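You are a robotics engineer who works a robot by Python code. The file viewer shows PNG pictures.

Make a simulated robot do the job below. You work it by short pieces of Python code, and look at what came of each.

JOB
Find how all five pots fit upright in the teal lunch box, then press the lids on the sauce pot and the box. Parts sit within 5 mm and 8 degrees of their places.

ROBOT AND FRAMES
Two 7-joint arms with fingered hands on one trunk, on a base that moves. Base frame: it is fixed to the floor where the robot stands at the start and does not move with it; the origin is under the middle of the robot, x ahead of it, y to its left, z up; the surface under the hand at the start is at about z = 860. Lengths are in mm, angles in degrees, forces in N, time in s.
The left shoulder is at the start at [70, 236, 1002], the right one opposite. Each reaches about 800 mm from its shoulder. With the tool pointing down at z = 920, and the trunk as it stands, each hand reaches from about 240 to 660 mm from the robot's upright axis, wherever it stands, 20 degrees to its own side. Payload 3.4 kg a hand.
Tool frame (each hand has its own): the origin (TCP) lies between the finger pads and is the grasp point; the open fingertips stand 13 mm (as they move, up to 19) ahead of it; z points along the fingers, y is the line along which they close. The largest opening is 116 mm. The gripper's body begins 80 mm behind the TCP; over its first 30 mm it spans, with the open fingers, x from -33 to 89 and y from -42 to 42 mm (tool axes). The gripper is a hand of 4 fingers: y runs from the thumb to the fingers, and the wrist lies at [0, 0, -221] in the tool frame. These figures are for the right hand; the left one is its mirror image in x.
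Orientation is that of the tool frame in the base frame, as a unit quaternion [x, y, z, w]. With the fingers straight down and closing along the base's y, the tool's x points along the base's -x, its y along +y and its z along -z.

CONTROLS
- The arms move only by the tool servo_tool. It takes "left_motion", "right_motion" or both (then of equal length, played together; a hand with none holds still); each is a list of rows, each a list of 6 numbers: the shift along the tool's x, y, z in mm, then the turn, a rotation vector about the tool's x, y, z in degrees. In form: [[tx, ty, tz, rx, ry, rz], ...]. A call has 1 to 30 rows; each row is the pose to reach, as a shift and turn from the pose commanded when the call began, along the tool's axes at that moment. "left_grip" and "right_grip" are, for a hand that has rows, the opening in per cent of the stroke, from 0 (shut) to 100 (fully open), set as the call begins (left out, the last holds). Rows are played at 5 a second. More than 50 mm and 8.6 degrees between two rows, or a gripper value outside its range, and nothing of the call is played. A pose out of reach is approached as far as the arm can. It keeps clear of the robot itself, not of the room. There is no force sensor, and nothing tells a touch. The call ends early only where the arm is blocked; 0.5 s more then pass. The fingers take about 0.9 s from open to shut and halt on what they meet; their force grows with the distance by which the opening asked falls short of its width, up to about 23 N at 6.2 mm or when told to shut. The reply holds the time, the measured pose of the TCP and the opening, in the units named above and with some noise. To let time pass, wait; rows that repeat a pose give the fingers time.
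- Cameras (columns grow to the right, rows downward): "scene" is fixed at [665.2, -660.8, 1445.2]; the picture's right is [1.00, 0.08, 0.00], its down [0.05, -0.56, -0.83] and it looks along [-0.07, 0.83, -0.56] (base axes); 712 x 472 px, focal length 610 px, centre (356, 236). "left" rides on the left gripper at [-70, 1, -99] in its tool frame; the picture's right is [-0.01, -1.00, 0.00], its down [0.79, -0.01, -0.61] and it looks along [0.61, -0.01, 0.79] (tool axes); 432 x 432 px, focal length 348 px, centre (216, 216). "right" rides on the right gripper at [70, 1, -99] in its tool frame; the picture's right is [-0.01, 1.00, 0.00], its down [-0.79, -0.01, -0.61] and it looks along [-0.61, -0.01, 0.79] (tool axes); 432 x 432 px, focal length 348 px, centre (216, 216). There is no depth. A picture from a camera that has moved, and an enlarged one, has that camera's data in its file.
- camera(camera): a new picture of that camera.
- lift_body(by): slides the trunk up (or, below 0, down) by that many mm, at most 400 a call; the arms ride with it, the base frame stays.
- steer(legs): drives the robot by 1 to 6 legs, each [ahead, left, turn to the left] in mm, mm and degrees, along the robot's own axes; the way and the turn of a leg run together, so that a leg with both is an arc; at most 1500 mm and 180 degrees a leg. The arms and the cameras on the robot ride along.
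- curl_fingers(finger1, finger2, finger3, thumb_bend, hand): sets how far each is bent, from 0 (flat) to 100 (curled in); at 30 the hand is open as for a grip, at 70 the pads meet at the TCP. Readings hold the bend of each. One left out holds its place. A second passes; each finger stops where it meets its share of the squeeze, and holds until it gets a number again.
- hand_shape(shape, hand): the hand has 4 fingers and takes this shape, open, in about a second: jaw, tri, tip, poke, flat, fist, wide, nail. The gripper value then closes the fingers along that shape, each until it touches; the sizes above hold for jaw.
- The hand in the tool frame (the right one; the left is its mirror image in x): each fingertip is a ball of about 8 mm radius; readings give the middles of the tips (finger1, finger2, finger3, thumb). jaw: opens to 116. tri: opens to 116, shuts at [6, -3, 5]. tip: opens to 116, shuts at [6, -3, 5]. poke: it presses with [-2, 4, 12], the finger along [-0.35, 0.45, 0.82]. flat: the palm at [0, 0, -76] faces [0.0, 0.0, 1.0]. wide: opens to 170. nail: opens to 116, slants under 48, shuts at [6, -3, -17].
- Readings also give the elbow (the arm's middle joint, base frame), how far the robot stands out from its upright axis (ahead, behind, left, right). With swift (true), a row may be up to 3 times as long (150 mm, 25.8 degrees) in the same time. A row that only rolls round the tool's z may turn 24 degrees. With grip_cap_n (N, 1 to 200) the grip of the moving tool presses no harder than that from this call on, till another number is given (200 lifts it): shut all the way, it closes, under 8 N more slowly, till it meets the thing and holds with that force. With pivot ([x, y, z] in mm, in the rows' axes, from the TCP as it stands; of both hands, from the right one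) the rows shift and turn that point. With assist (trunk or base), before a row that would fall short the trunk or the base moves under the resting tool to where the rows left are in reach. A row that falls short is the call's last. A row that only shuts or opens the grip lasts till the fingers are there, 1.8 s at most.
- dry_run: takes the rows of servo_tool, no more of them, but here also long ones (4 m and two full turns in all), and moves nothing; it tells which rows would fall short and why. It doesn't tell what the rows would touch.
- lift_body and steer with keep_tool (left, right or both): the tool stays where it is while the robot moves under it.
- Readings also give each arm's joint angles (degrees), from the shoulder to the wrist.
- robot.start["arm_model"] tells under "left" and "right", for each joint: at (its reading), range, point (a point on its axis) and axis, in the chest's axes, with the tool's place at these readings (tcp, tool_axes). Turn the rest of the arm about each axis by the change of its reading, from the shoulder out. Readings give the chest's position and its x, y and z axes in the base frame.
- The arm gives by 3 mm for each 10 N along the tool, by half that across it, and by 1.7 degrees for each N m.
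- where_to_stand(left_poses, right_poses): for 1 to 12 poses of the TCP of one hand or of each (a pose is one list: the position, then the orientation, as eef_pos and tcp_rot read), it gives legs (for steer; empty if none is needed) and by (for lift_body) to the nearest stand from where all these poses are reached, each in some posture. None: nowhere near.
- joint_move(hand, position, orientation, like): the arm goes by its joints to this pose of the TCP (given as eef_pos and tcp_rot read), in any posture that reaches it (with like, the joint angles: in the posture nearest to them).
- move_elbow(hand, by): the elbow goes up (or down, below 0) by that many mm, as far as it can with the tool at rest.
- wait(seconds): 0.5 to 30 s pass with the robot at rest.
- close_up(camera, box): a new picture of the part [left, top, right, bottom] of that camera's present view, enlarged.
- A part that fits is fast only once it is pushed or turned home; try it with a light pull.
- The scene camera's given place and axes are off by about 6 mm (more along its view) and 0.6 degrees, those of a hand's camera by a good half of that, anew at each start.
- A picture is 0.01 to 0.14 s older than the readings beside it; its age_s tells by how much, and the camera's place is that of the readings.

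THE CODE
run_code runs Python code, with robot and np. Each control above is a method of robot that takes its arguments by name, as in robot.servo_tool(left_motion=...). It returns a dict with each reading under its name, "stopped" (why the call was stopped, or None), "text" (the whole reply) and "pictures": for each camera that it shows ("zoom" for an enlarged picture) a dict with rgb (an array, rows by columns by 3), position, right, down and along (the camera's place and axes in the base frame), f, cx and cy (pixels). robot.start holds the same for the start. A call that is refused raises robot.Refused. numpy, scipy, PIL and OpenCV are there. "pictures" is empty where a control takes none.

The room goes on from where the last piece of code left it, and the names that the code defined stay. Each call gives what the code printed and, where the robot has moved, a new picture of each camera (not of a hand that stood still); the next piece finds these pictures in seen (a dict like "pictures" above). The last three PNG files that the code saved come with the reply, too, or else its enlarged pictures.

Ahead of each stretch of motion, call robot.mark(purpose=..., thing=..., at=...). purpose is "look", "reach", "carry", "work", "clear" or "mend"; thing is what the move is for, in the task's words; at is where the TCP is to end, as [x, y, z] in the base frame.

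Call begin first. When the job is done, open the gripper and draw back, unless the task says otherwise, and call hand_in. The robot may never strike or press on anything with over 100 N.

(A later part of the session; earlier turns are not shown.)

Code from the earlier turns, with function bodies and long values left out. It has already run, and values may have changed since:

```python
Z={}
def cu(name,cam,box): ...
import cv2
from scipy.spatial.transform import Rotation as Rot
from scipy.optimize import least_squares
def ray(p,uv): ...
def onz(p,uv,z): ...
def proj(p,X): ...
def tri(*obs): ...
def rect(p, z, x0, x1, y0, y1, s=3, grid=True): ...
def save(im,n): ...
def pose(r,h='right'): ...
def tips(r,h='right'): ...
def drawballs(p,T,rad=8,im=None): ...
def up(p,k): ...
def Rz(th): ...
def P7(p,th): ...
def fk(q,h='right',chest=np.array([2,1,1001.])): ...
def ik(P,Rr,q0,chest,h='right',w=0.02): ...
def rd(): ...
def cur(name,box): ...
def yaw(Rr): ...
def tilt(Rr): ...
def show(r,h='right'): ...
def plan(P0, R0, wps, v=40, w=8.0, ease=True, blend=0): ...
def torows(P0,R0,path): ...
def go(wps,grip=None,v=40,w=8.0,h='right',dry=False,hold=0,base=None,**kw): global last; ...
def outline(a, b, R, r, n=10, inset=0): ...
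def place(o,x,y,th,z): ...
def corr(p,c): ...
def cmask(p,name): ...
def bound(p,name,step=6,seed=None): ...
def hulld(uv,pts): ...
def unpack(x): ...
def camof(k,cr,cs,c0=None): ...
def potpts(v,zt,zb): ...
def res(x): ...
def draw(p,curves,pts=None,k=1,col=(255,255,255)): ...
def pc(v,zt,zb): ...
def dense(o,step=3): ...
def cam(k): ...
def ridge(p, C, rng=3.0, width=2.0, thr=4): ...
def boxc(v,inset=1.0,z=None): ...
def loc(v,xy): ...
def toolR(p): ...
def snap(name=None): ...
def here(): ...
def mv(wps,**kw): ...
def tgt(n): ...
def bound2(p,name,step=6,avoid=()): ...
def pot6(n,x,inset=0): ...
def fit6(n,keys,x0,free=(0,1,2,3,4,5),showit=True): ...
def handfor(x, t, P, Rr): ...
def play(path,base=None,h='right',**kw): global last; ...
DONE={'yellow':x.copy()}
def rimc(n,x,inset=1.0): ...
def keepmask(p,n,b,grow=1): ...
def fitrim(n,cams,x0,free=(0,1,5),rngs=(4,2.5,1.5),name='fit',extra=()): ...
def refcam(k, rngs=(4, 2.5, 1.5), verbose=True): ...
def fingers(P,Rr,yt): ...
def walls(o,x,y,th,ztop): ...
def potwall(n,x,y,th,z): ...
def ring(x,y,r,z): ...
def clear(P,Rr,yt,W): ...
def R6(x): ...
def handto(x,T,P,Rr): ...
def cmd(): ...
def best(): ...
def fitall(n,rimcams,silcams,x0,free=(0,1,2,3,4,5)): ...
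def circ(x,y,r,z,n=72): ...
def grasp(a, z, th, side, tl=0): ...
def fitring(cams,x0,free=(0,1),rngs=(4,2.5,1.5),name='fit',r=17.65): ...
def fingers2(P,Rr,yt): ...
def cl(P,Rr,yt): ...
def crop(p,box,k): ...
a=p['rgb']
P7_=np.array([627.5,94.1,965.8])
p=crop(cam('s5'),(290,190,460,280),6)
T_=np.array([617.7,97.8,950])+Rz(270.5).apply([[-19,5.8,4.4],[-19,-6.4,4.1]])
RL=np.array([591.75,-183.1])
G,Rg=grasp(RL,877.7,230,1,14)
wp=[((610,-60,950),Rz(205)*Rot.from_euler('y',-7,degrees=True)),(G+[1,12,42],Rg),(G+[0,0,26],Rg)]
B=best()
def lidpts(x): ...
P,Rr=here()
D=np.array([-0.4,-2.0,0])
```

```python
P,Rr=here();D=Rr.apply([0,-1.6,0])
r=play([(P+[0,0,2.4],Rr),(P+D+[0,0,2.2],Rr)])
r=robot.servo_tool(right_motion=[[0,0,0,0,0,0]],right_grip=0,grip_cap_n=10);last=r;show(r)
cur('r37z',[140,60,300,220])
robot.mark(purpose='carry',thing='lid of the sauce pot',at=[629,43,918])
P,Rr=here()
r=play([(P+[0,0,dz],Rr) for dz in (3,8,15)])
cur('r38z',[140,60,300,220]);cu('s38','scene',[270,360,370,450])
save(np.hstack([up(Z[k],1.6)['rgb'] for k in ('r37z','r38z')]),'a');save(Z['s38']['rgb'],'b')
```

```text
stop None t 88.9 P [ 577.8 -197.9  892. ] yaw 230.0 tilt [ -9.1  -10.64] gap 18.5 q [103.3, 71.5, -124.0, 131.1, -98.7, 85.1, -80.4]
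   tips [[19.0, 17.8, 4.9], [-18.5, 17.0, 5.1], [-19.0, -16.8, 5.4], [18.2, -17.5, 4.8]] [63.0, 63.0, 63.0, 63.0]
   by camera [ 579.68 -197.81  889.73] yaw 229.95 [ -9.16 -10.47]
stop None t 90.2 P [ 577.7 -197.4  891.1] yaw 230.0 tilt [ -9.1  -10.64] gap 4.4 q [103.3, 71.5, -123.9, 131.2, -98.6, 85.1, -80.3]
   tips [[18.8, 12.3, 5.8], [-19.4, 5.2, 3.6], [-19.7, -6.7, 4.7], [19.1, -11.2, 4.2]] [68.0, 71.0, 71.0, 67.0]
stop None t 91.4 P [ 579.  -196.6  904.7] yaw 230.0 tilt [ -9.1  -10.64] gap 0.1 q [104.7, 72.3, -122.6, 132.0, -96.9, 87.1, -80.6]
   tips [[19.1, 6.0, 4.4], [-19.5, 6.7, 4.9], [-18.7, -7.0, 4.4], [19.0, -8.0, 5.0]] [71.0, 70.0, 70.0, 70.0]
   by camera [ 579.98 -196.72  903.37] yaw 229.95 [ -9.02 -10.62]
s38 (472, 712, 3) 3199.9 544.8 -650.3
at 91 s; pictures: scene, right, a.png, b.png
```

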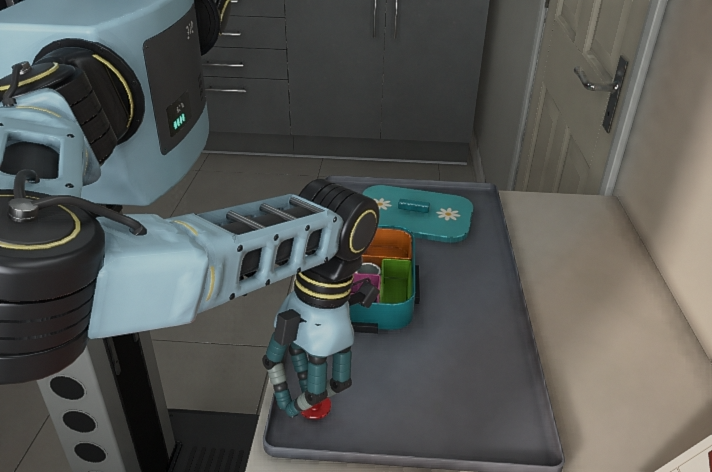

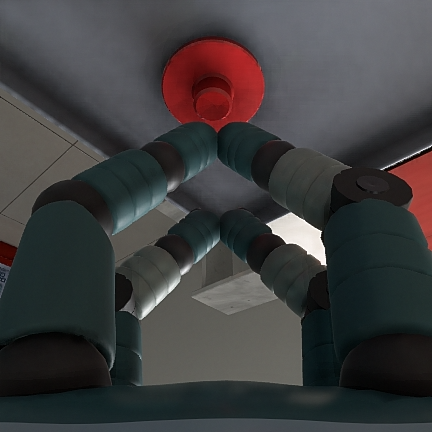

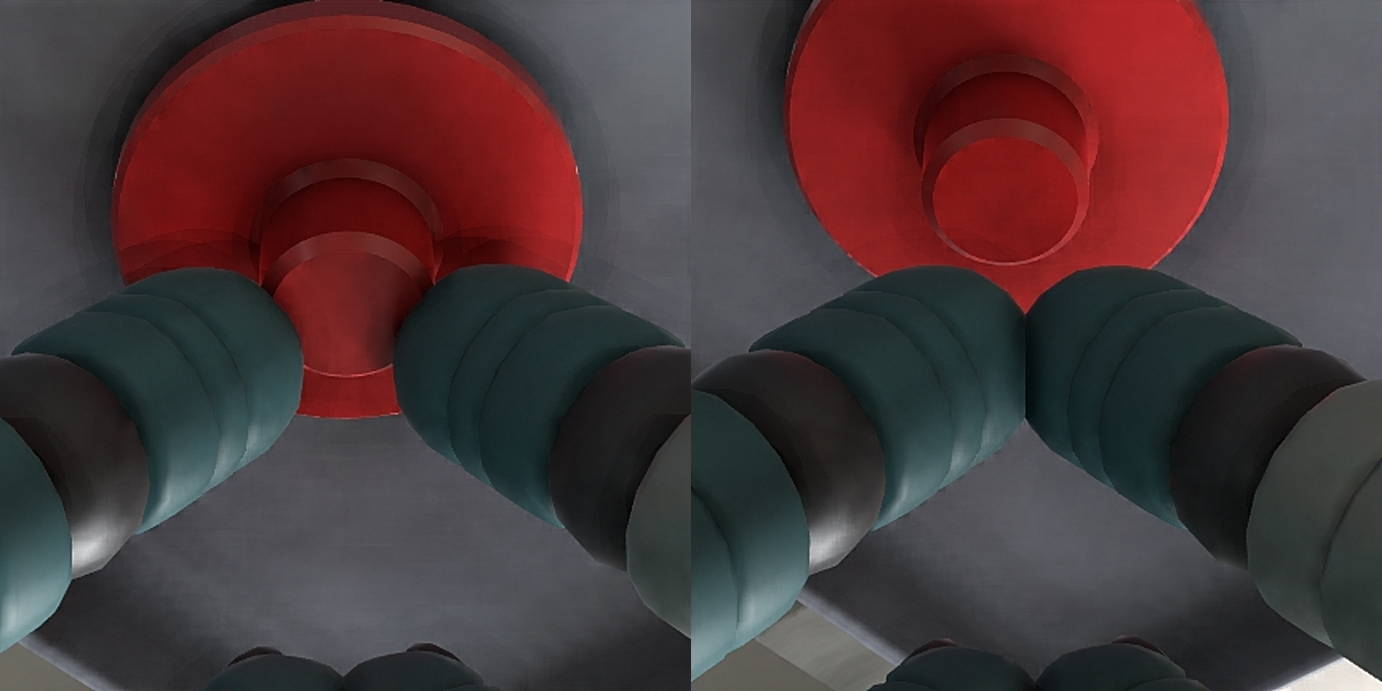

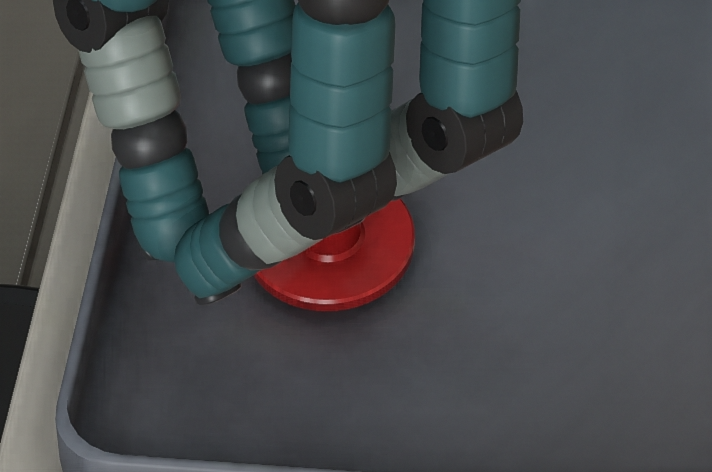

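```python
def fitlid(cams,x0,free=(0,1,2),name='fit',R=19.25):
    x=np.array(x0,float);free=list(free);ob=[(p,bound2(p,'red',step=5)) for p in cams]
    def pts(z):
        Rr=Rot.from_rotvec([z[3],z[4],0],degrees=True)
        return [Rr.apply(circ(0,0,r_,z_))+z[:3] for r_,z_ in ((R,-0.4),(R,-2.6),(7,9),(6.1,9.6))]
    xs=x.copy()
    def f(y):
        z=xs.copy();z[free]=y;X=np.vstack(pts(z))
        return np.concatenate([hulld(proj(p,X),b)*np.linalg.norm(z[:3]-p['position'])/p['f'] for p,b in ob]+[(y-xs[free])*0.03])
    y=x[free]
    for sc in (1.5,0.5,0.2): y=least_squares(f,y,loss='cauchy',f_scale=sc).x
    x[free]=y;print('lid',x,[len(b) for p,b in ob])
    if name:
        ims=[draw(p,pts(x),b) for p,b in ob]
        save(np.hstack([cv2.resize(i,(int(i.shape[1]*700/i.shape[0]),700),interpolation=cv2.INTER_CUBIC) for i in ims]),name)
    return x
cur('r39z',[135,20,295,180])
for k in ('r35z','r36z','r37z','r_red','s_rl'): 
    print(k,end=' ');fitlid([cam(k)],np.r_[RL,868.5,0,0],name=None,free=(0,1,2) if k[0:2]=='r3' else (0,1))
xs_=fitlid([cam('s38')],np.r_[RL,868.5,0,0],free=(0,1),name=None)
xl=fitlid([cam('r39z')],np.r_[RL,868.5,0,0])
```

```text
r35z lid [ 591.6  -182.5   868.76    0.      0.  ] [144]
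r36z lid [ 591.47 -181.54  870.01    0.      0.  ] [119]
r37z lid [ 592.36 -182.54  868.82    0.      0.  ] [93]
r_red lid [ 592.25 -183.36  868.5     0.      0.  ] [122]
s_rl lid [ 591.55 -182.57  868.5     0.      0.  ] [162]
lid [ 591.8  -178.29  868.5     0.      0.  ] [53]
lid [ 591.59 -179.18  868.56    0.      0.  ] [122]
at 91 s; pictures: fit.png
```

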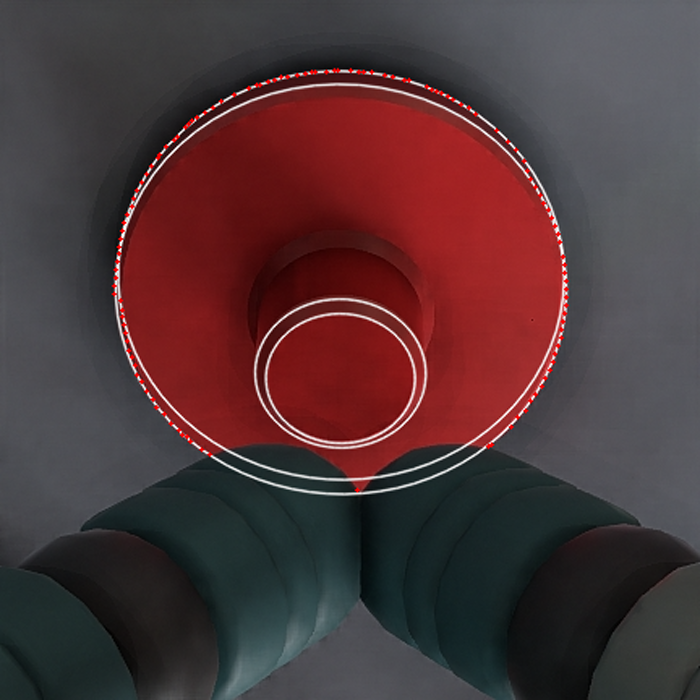

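```python
BALL=np.array([18.0,0,6.7]);Rg=Rz(245)
G=np.array([591.7,-178.9,868.5+8.7])-Rg.apply(BALL);print(G)
robot.mark(purpose='mend',thing='lid of the sauce pot',at=G.round(1).tolist())
P,Rr=here()
r=mv([(G+[0,0,17],Rg),(G+[0,0,3],Rg)],grip=17,v=8,w=7)
def lidrel(k='rz'):
    cur(k,[130,50,310,230]);P,Rr=here()
    x=fitlid([cam(k)],np.r_[(P+Rr.apply(BALL))[:2],P[2]-BALL[2]-10,0,0])
    d=Rr.inv().apply(x[:3]-P)-BALL;print('lid top from the balls, tool axes',d);return d
d=lidrel('r40z')
```

```text
[ 584.09 -195.21  883.9 ]
stop None t 93.1 P [ 582.7 -195.3  889.5] yaw 245.1 tilt [ 0.16 -0.03] gap 19.8 q [102.9, 86.0, -123.2, 136.8, -104.6, 75.5, -102.7]
   tips [[19.2, 18.1, 4.6], [-18.9, 17.9, 5.1], [-18.7, -17.3, 5.4], [18.8, -18.0, 4.8]] [63.0, 63.0, 63.0, 63.0]
   by camera [ 584.67 -195.13  890.23] yaw 245.11 [ 0.09 -0.07]
lid [ 592.1  -178.88  869.89    0.      0.  ] [102]
lid top from the balls, tool axes [-0.13 -0.13 13.63]
at 93 s; pictures: scene, right, fit.png
```

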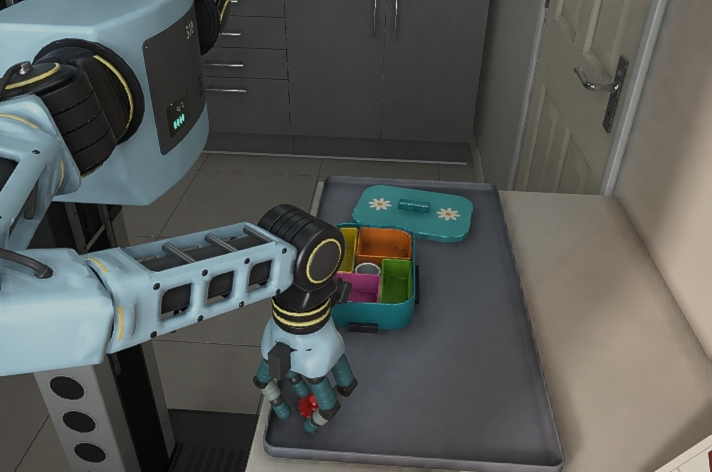

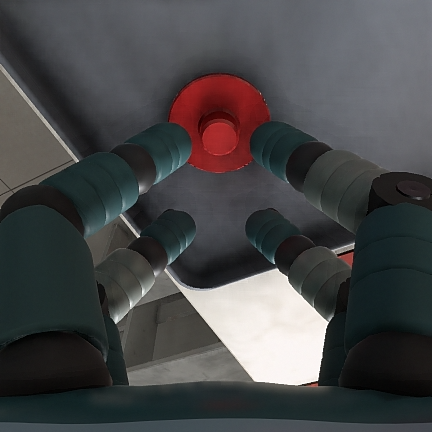

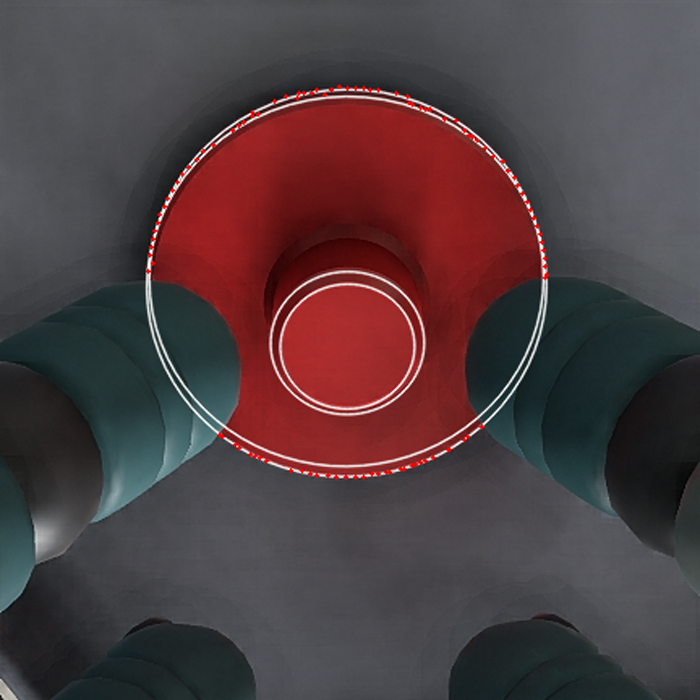

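```python
P,Rr=here()
r=play([(P+[0,0,dz],Rr) for dz in (-3.5,-6.5)])
d=lidrel('r41z')
```

```text
stop None t 93.8 P [ 581.5 -196.1  884.3] yaw 245.1 tilt [0.1  0.06] gap 19.9 q [102.1, 85.7, -123.6, 136.4, -105.4, 74.6, -102.6]
   tips [[19.2, 18.1, 4.6], [-18.9, 17.9, 5.1], [-18.7, -17.3, 5.4], [18.9, -16.1, 4.0]] [63.0, 63.0, 63.0, 63.0]
   by camera [ 582.2  -195.09  884.05] yaw 245.03 [ 0.05 -0.07]
lid [ 590.42 -178.09  869.71    0.      0.  ] [104]
lid top from the balls, tool axes [0.89 0.26 7.63]
at 94 s; pictures: scene, right, fit.png
```

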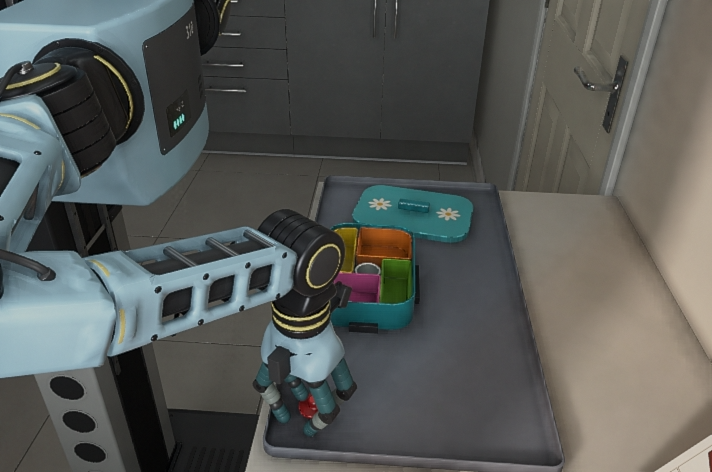

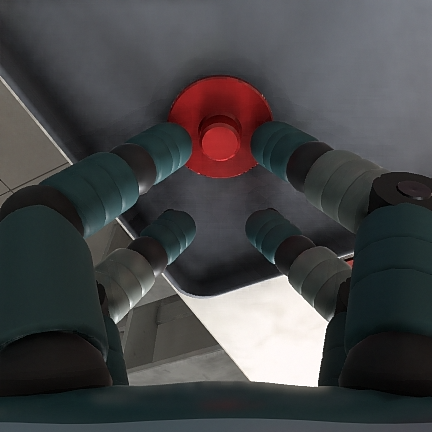

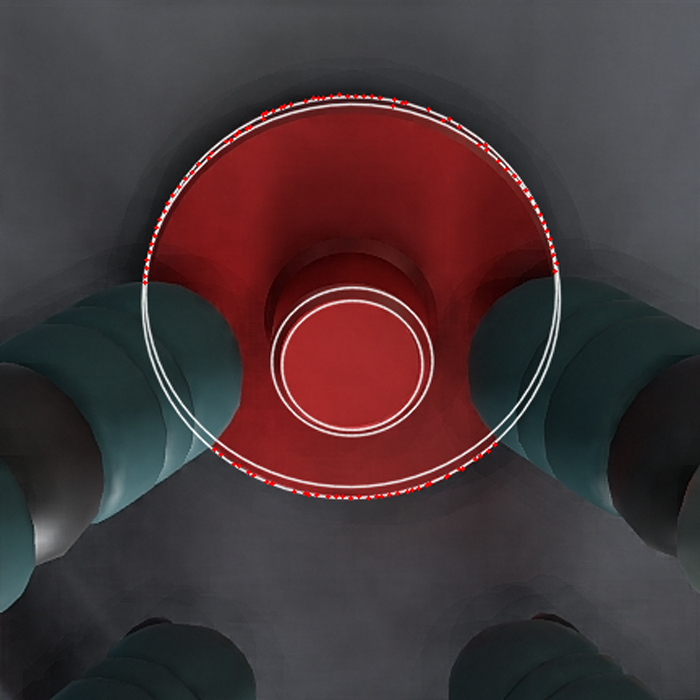

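```python
r=robot.servo_tool(right_motion=[[0.9,0,0.5,0,0,0]]);last=r
d=lidrel('r42z')
r=robot.servo_tool(right_motion=[[0,0,0,0,0,0]],right_grip=0,grip_cap_n=8);last=r;show(r)
d=lidrel('r43z')
```

```text
lid [ 592.35 -177.48  869.71    0.      0.  ] [104]
lid top from the balls, tool axes [0.66 0.41 7.76]
stop None t 95.4 P [ 580.9 -193.7  884.7] yaw 245.3 tilt [-0.09  0.35] gap 5.3 q [102.1, 85.6, -123.5, 136.3, -104.9, 74.5, -102.9]
   tips [[18.7, 19.7, 5.9], [-18.3, 8.1, 5.4], [-19.0, -7.7, 5.1], [18.3, -12.1, 4.6]] [62.0, 70.0, 70.0, 68.0]
lid [ 592.74 -178.51  869.19    0.      0.  ] [100]
lid top from the balls, tool axes [-0.11  2.13  9.01]
at 95 s; pictures: scene, right, fit.png
```

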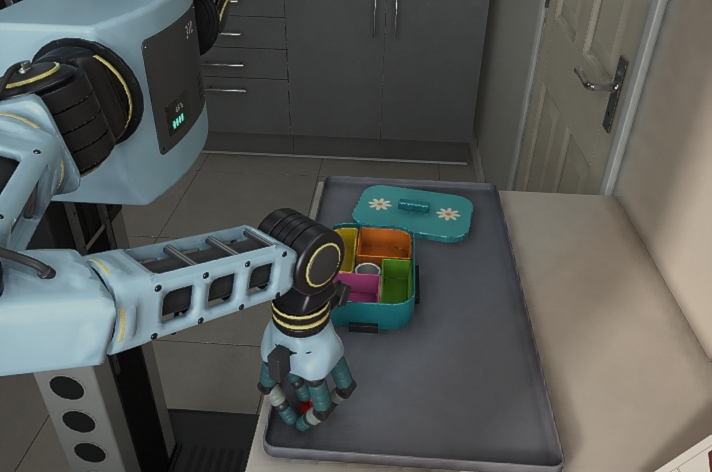

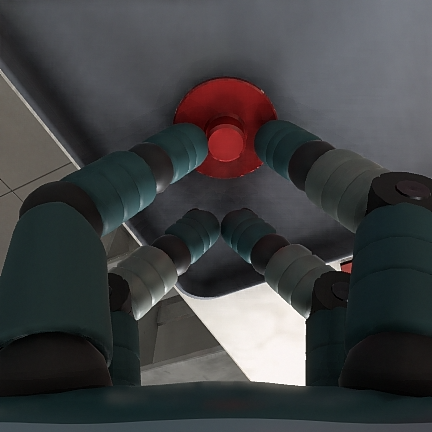

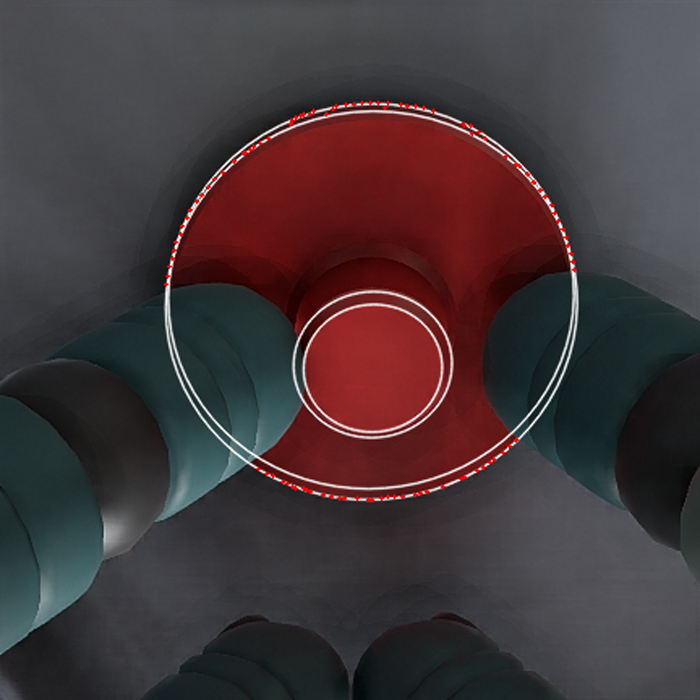

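```python
r=robot.servo_tool(right_motion=[[0,0,0,0,0,0]],right_grip=0,grip_cap_n=20);last=r;show(r)
d=lidrel('r44z')
```

```text
stop None t 96.2 P [ 582.1 -193.9  885. ] yaw 245.1 tilt [0.25 0.03] gap 8.5 q [102.1, 85.4, -123.5, 136.4, -105.4, 74.4, -102.4]
   tips [[19.5, 19.0, 5.6], [-19.0, 4.6, 3.0], [-19.4, -5.1, 2.9], [17.9, -9.0, 1.7]] [62.0, 72.0, 72.0, 67.0]
lid [ 594.7  -178.55  870.14    0.      0.  ] [100]
lid top from the balls, tool axes [-0.34  1.94  7.18]
at 96 s; pictures: scene, right, fit.png
```

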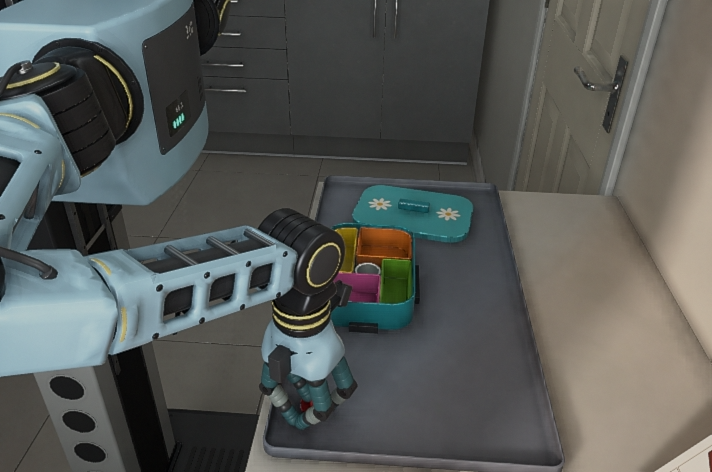

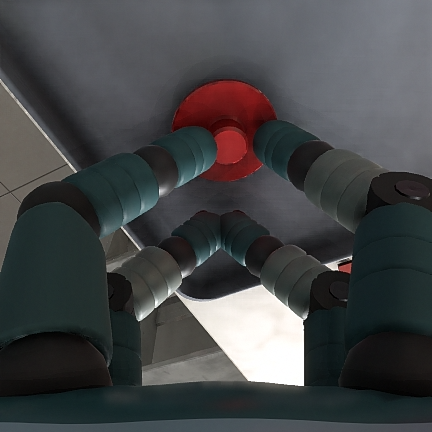

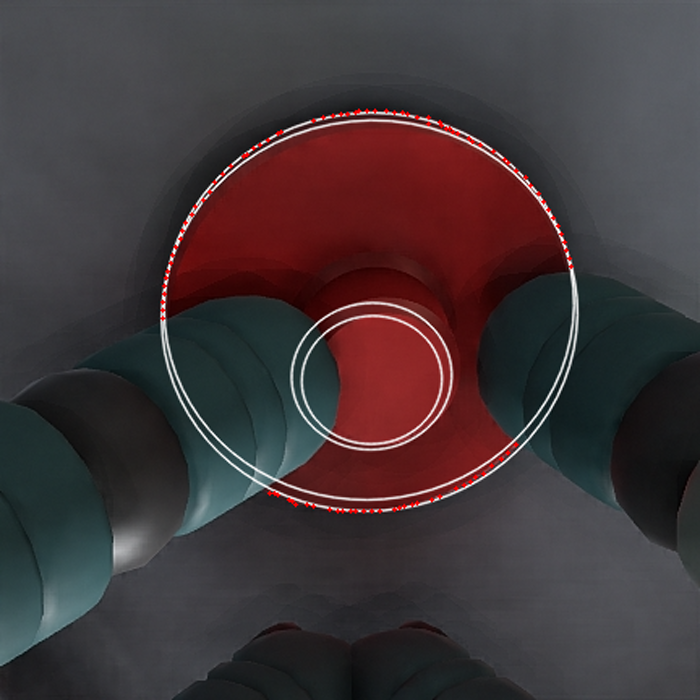

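```python
r=robot.servo_tool(right_motion=[[0,0,0,0,0,0],[0,0.5,-4,0,0,0],[0,0.5,-4,0,0,0]],right_grip=13.5,grip_cap_n=8);last=r;show(r)
d=lidrel('r45z')
```

```text
stop None t 97.8 P [ 582.7 -195.7  885.8] yaw 244.9 tilt [0. 0.] gap 15.1 q [102.3, 85.7, -123.1, 136.6, -105.0, 75.0, -102.5]
   tips [[19.1, 16.8, 5.0], [-18.8, 15.3, 4.8], [-19.6, -13.7, 4.2], [19.2, -15.2, 3.9]] [64.0, 66.0, 66.0, 65.0]
lid [ 594.72 -178.51  868.98    0.      0.  ] [101]
lid top from the balls, tool axes [ 0.63  2.35 10.92]
at 98 s; pictures: scene, right, fit.png
```

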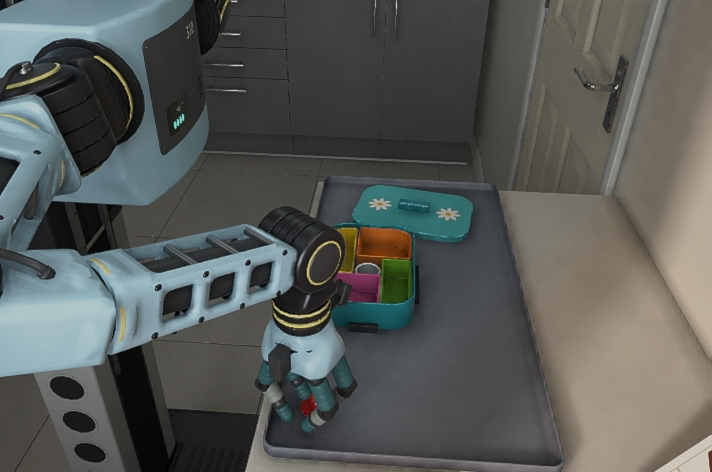

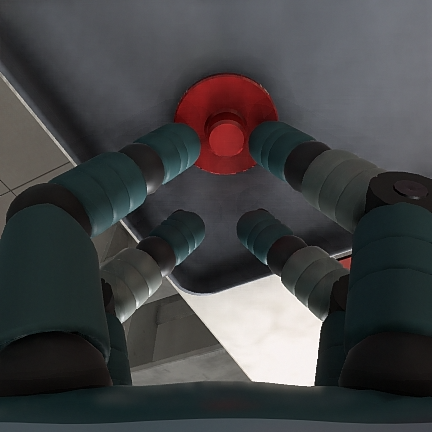

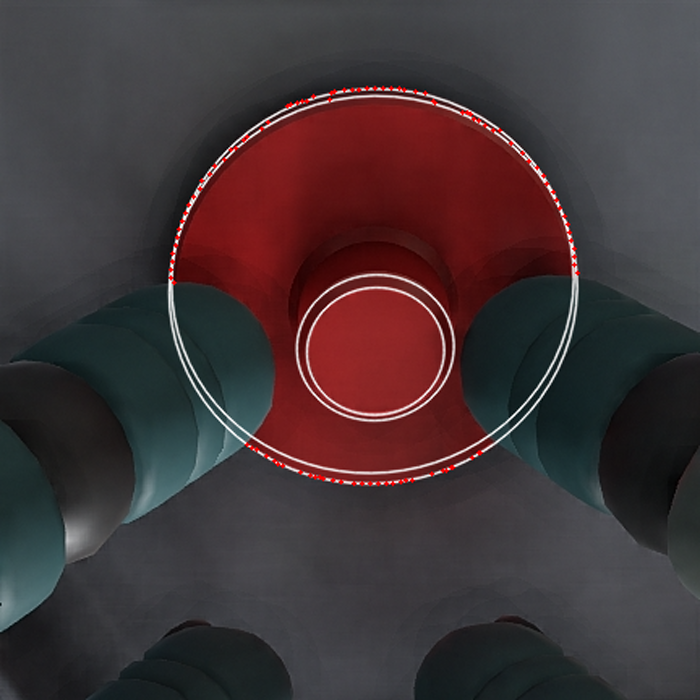

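```python
r=robot.servo_tool(right_motion=[[0.6,1.0,0.8,0,0,0]]);last=r
r=robot.servo_tool(right_motion=[[0,0,0,0,0,0]],right_grip=0,grip_cap_n=5);last=r;show(r)
d=lidrel('r46z')
r=robot.servo_tool(right_motion=[[0,0,2.8,0,0,0]]);last=r;show(r)
d=lidrel('r47z')
```

```text
stop None t 99.4 P [ 584.2 -195.1  886.9] yaw 245.0 tilt [0.26 0.03] gap 8.1 q [102.2, 85.4, -123.1, 136.4, -105.0, 74.9, -102.4]
   tips [[18.8, 12.1, 4.1], [-19.0, 4.9, 4.3], [-19.1, -7.0, 4.6], [19.0, -13.6, 4.2]] [67.0, 71.0, 71.0, 65.0]
lid [ 593.6  -178.49  869.7     0.      0.  ] [98]
lid top from the balls, tool axes [-0.02 -0.51 10.05]
stop None t 99.9 P [ 584.  -194.   884.9] yaw 245.0 tilt [0.26 0.03] gap 8.7 q [102.0, 85.3, -123.2, 136.3, -105.2, 74.6, -102.3]
   tips [[18.8, 12.1, 4.1], [-19.0, 4.9, 4.3], [-19.5, -6.0, 4.0], [18.6, -12.2, 3.8]] [68.0, 71.0, 71.0, 65.0]
lid [ 592.42 -177.79  869.14    0.      0.  ] [98]
lid top from the balls, tool axes [-0.11 -0.59  9.22]
at 100 s; pictures: scene, right, fit.png
```

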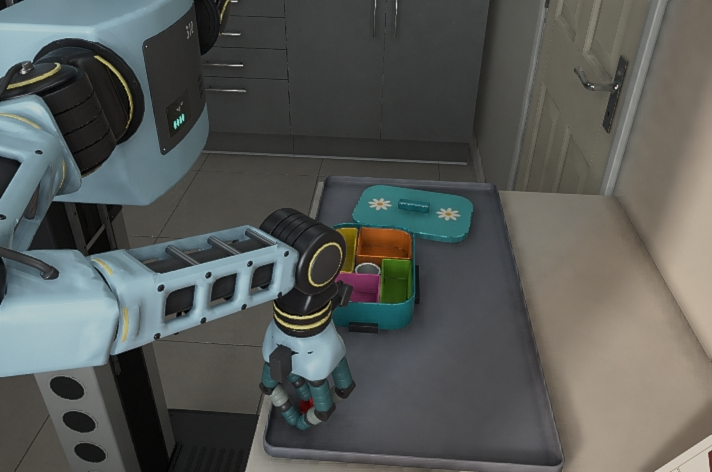

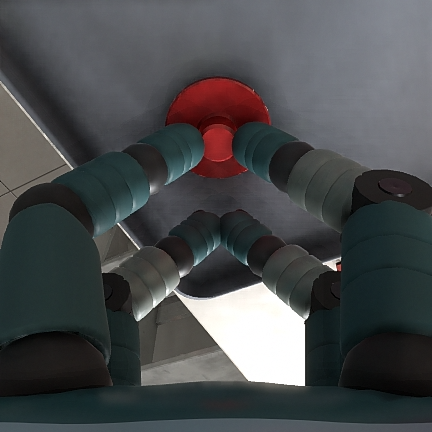

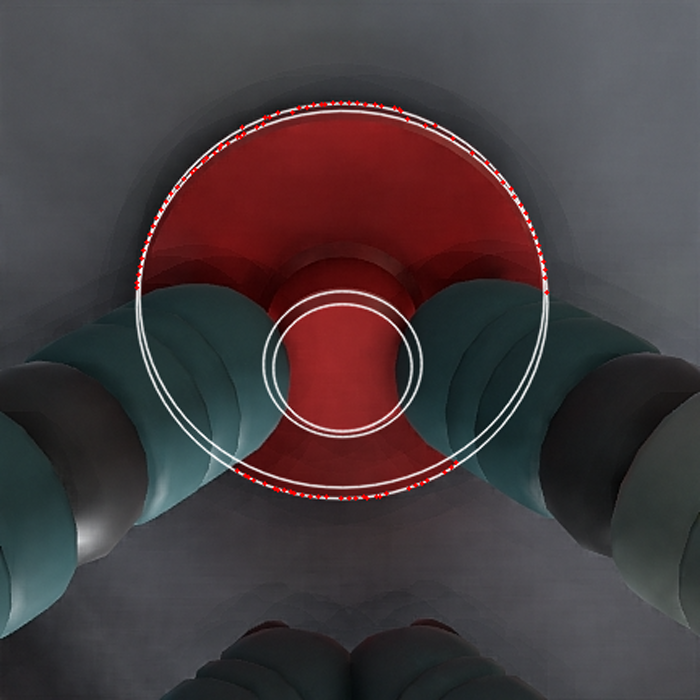

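```python
robot.mark(purpose='carry',thing='lid of the sauce pot',at=[632,40,914])
r=robot.servo_tool(right_motion=[[0,0,-3,0,0,0],[0,0,-8,0,0,0],[0,0,-14,0,0,0]]);last=r;show(r)
d=lidrel('r48z')
```

```text
stop None t 101.1 P [ 582.8 -194.1  896.3] yaw 245.0 tilt [0.26 0.03] gap 8.7 q [103.0, 86.4, -121.8, 137.4, -103.7, 76.7, -102.7]
   tips [[18.8, 12.1, 4.1], [-19.0, 4.9, 4.3], [-19.5, -6.0, 4.0], [18.6, -12.2, 3.8]] [67.0, 71.0, 71.0, 65.0]
lid [ 591.09 -176.95  878.49    0.      0.  ] [98]
lid top from the balls, tool axes [-0.03 -0.55 10.2 ]
at 101 s; pictures: scene, right, fit.png
```

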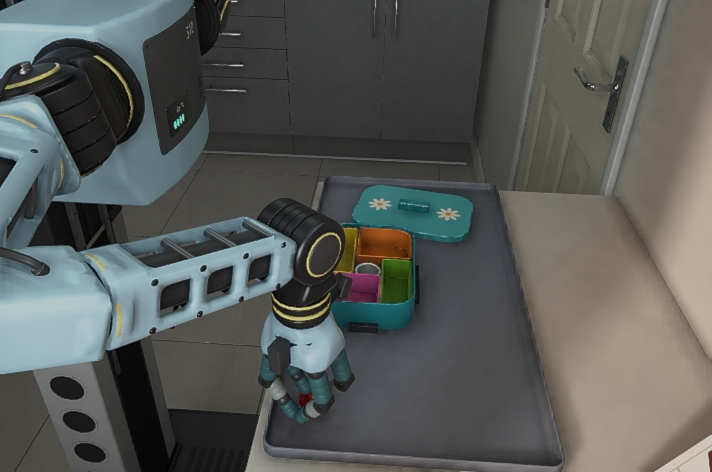

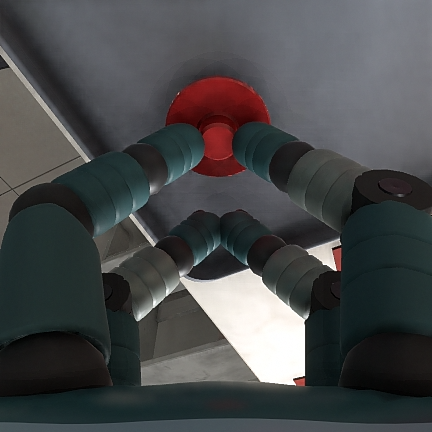

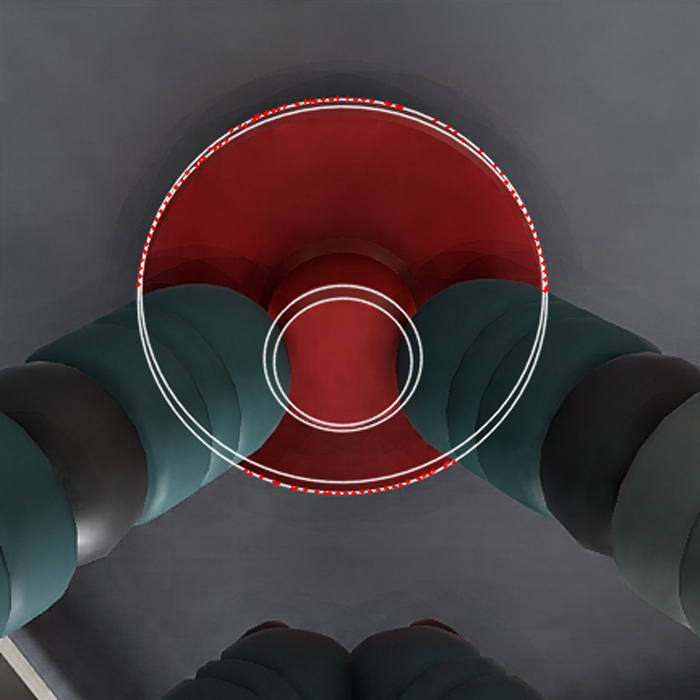

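```python
B=best()
r=go([((605,-115,903),245)],base=B,v=28)
d=lidrel('r49z')
```

```text
cam [ 583.96 -193.5   895.35] read [ 582.8 -194.1  896.3] cmd [ 583.88 -195.13  896.05]
stop None t 102.5 P [ 603.8 -115.6  903.6] yaw 245.0 tilt [ 0.12 -0.19] gap 8.7 q [100.4, 65.5, -117.4, 134.5, -99.9, 74.3, -85.8]
   tips [[18.8, 12.1, 4.1], [-19.0, 4.9, 4.3], [-19.5, -6.0, 4.0], [18.6, -12.2, 3.8]] [67.0, 71.0, 71.0, 65.0]
lid [610.9  -99.26 886.26   0.     0.  ] [97]
lid top from the balls, tool axes [-0.16 -0.53 10.31]
at 102 s; pictures: scene, right, fit.png
```

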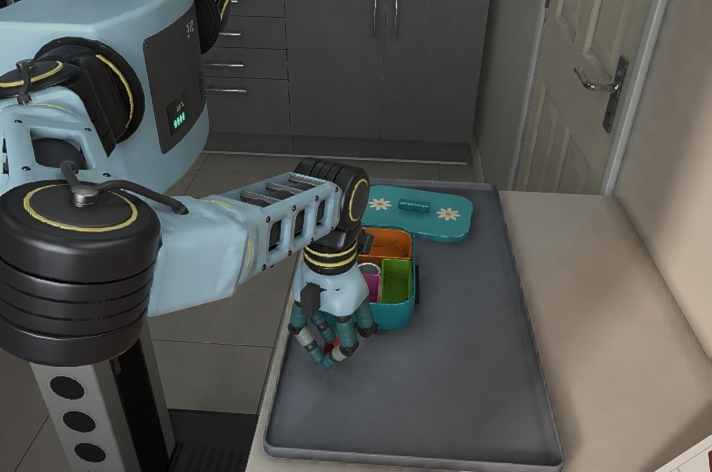

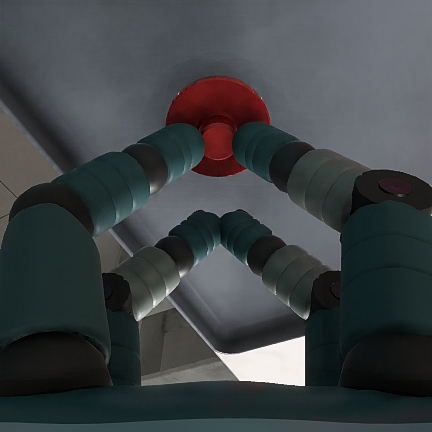

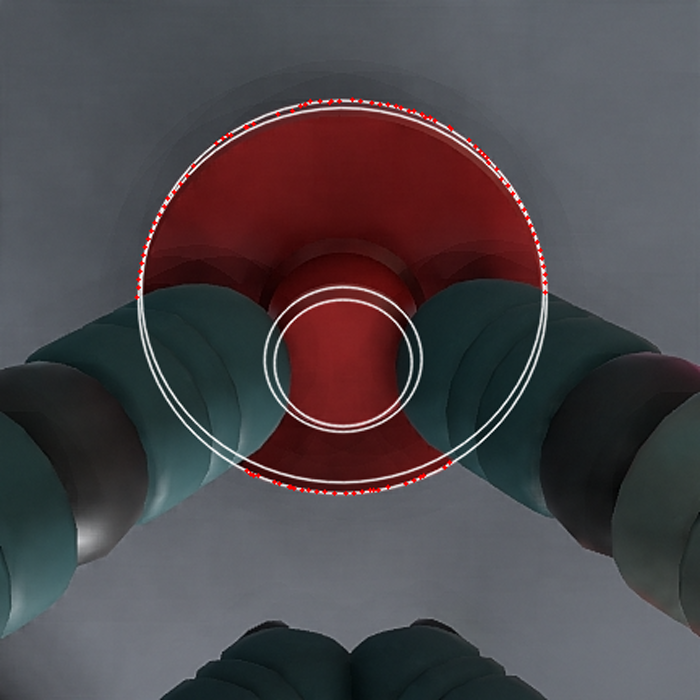

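```python
LREL=BALL+d;Rg=Rz(245)
E=np.array([639.8,56.7,918])-Rg.apply(LREL);print(E)
B=best()
r=go([((609,-92,944),245),(E+[-4,-22,9],245),(E,245)],base=B,v=28)
B=best();snap('r50');c50=refcam('r50');d=lidrel('r50z');cu('s50','scene',[320,215,430,315])
q=cam('r50z');q['position']=c50['position']
xl=fitlid([q],[640,57,918,0,0],name=None)
xs=fitring([c50],[639.8,56.2,895.3,0,0],r=17.8,name=None)
fitlid([cam('s50')],xl,free=(0,1),name=None)
save(draw(c50,[circ(xs[0],xs[1],19.15,895.3),circ(xl[0],xl[1],19.25,895.3)]+[rimc(n,DONE[n],0) for n in DONE],k=2),'a');save(Z['s50']['rgb'],'b')
```

```text
[632.74  40.3  935.01]
   cam [ 603.82 -115.62  903.29] read [ 603.8 -115.6  903.6] cmd [ 605.64 -115.87  903.05]
stop None t 104.9 P [630.6  41.3 935.8] yaw 245.0 tilt [ 0.22 -0.13] gap 8.7 q [100.3, 29.8, -107.5, 118.4, -88.1, 75.0, -68.1]
   tips [[18.8, 12.1, 4.1], [-19.0, 4.9, 4.3], [-19.5, -6.0, 4.0], [18.6, -12.2, 3.8]] [68.0, 71.0, 71.0, 65.0]
   cam [632.95  41.95 935.58] read [630.6  41.3 935.8] cmd [633.38  40.63 935.05]
r50 camera shift [-1.64 -0.73 -0.69] [19, 54, 49, 63, 37]
lid [639.99  58.51 918.48   0.     0.  ] [93]
lid top from the balls, tool axes [-0.03 -0.62 10.41]
s50 (472, 712, 3) 2879.9 266.3 99.1
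lid [638.35  57.78 917.79   0.     0.  ] [93]
sauce [639.73  55.23 895.3    0.     0.  ] [16]
lid [638.75  60.18 917.79   0.     0.  ] [26]
at 105 s; pictures: scene, right, fit.png, a.png, b.png
```

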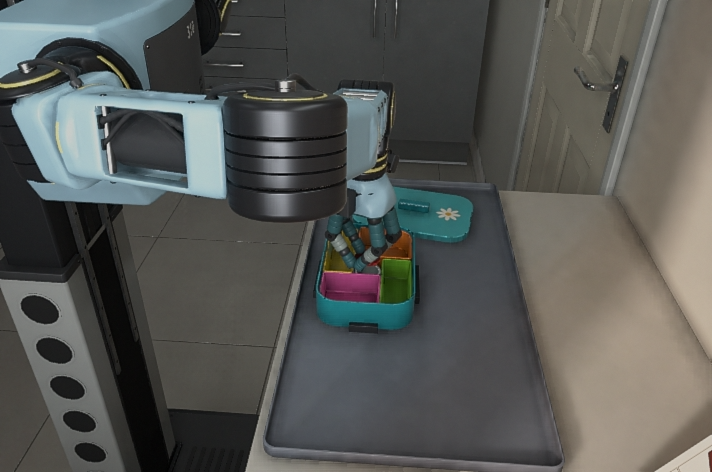

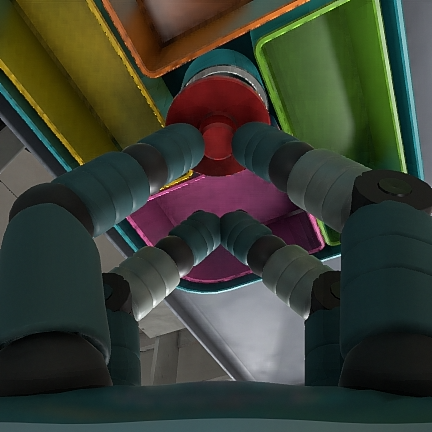

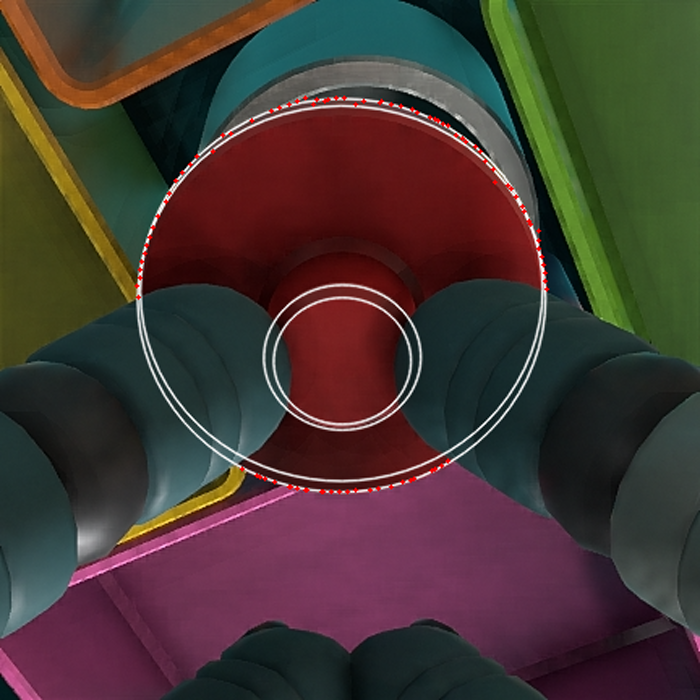

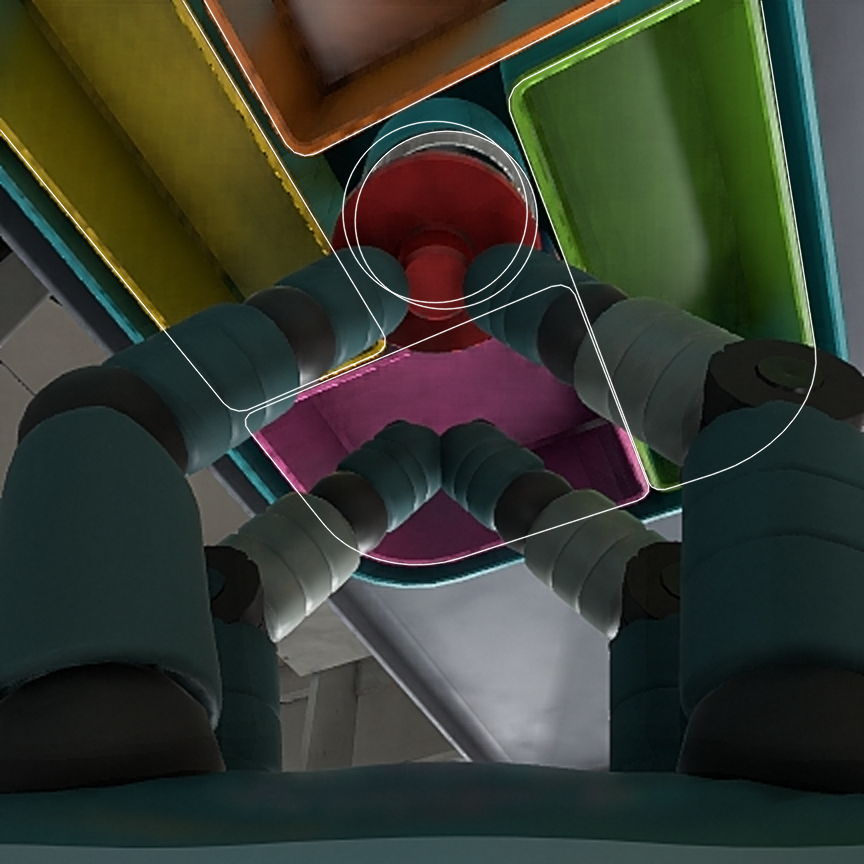

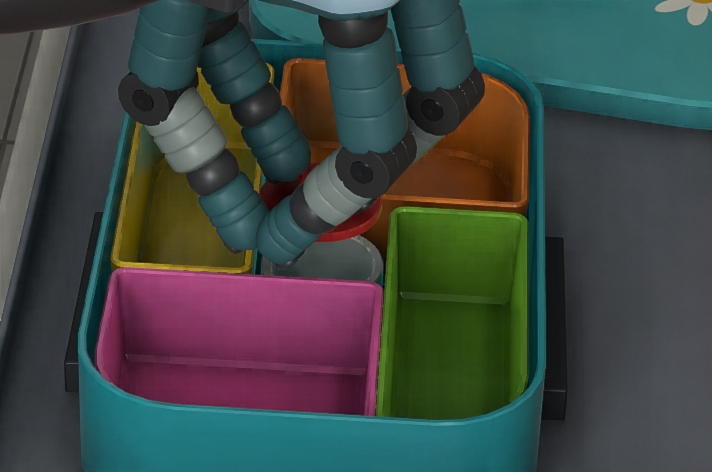

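```python
P,Rr=here();Pn=P+[1.1,-1.1,0]
r=play([(Pn+[0,0,dz],Rr) for dz in (-2,-7,-12,-16,-19,-20.5)])
B=best();snap('r51');c51=refcam('r51');d=lidrel('r51z');cu('s51','scene',[320,225,430,325])
q=cam('r51z');q['position']=c51['position']
xl=fitlid([q],[640,57,898,0,0],name=None)
save(draw(c51,[circ(639.8,56.2,19.15,895.3),circ(639.8,56.2,19.15,869.3)]+[rimc(n,DONE[n],0) for n in DONE],k=2),'a');save(Z['s51']['rgb'],'b')
```

```text
stop None t 106.4 P [634.8  39.8 918.9] yaw 244.9 tilt [0.29 0.18] gap 8.8 q [98.3, 29.6, -109.1, 117.3, -90.7, 73.2, -68.5]
   tips [[18.7, 10.0, 3.1], [-19.0, 4.9, 4.3], [-19.5, -6.0, 4.0], [19.1, -13.6, 4.4]] [69.0, 71.0, 71.0, 65.0]
   by camera [635.26  39.89 917.51] yaw 244.99 [0.28 0.13]
   cam [635.26  39.89 917.51] read [634.8  39.8 918.9] cmd [634.62  39.15 914.2 ]
r51 camera shift [-1.06  0.57 -0.19] [13, 55, 40, 75, 41]
lid [641.9   56.11 906.23   0.     0.  ] [88]
lid top from the balls, tool axes [-0.54 -0.88  4.65]
s51 (472, 712, 3) 2879.9 266.3 51.9
lid [640.84  56.68 906.04   0.     0.  ] [88]
at 106 s; pictures: scene, right, fit.png, a.png, b.png
```

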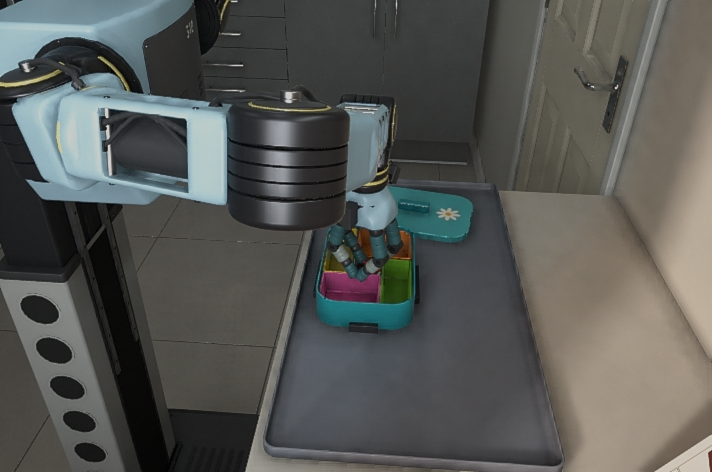

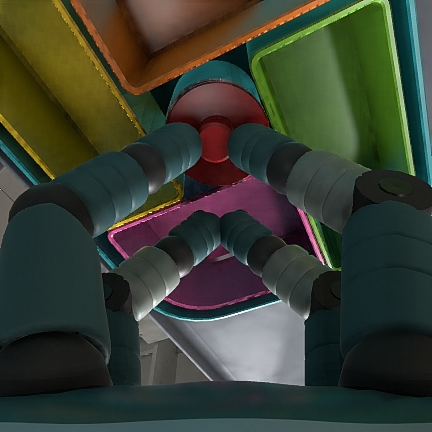

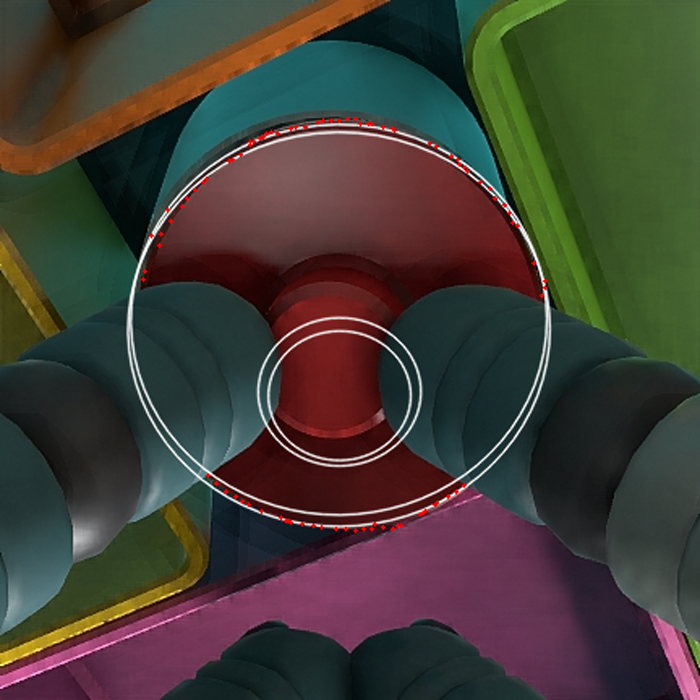

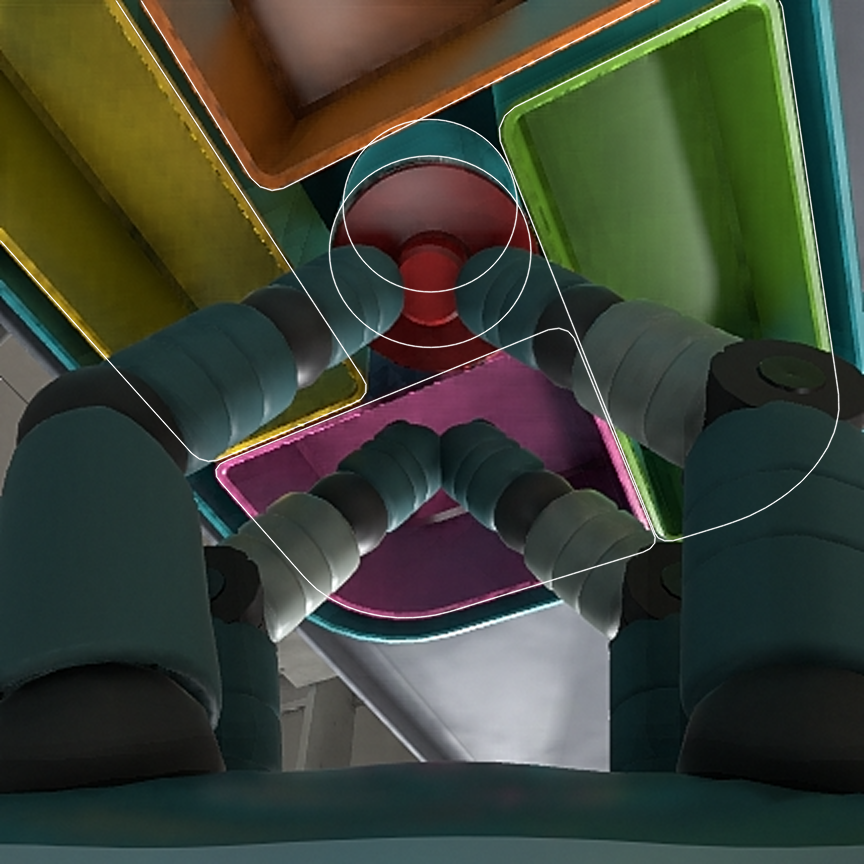

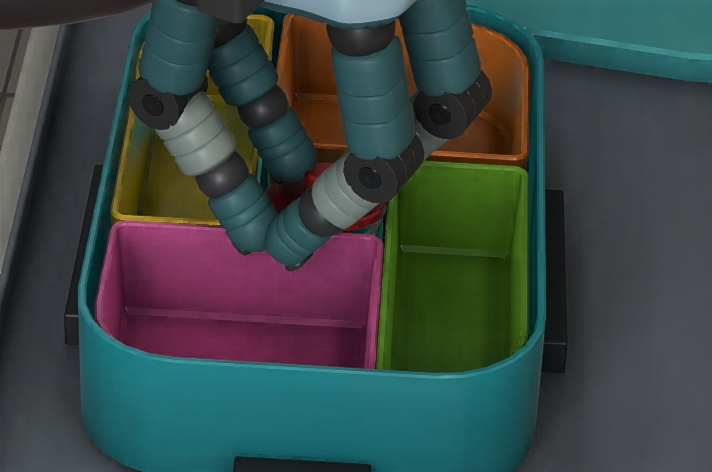

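```python
cur('r52z',[150,60,290,200]);cu('s52','scene',[335,245,405,295])
q=cam('r52z');q['position']=c51['position']
xl=fitlid([q,cam('s52')],[640,56,903,-10,0],free=(0,1,2,3,4))
for n in ('pink','green','orange','yellow'): fitrim(n,[c51,cam('s51')],DONE[n],name=None)
a=up(q,2)['rgb'].astype(float);save((255*(a/255)**0.6).astype(np.uint8),'a');save(up(Z['s52'],1.5)['rgb'],'b')
```

```text
s52 (472, 712, 3) 5759.9 223.8 -85.0
lid [640.33  55.95 902.58 -10.59  -2.34] [115, 40]
pink [618.16   3.06 904.     0.     0.   -90.04] [76, 70] med 0.14
green [682.1   23.53 904.     0.     0.    -1.09] [42, 89] med 0.55
orange [662.61 120.02 904.     0.     0.    89.13] [41, 83] med 0.11
yellow [596.62  96.94 904.     0.     0.   180.31] [53, 60] med 0.14
at 106 s; pictures: fit.png, a.png, b.png
```

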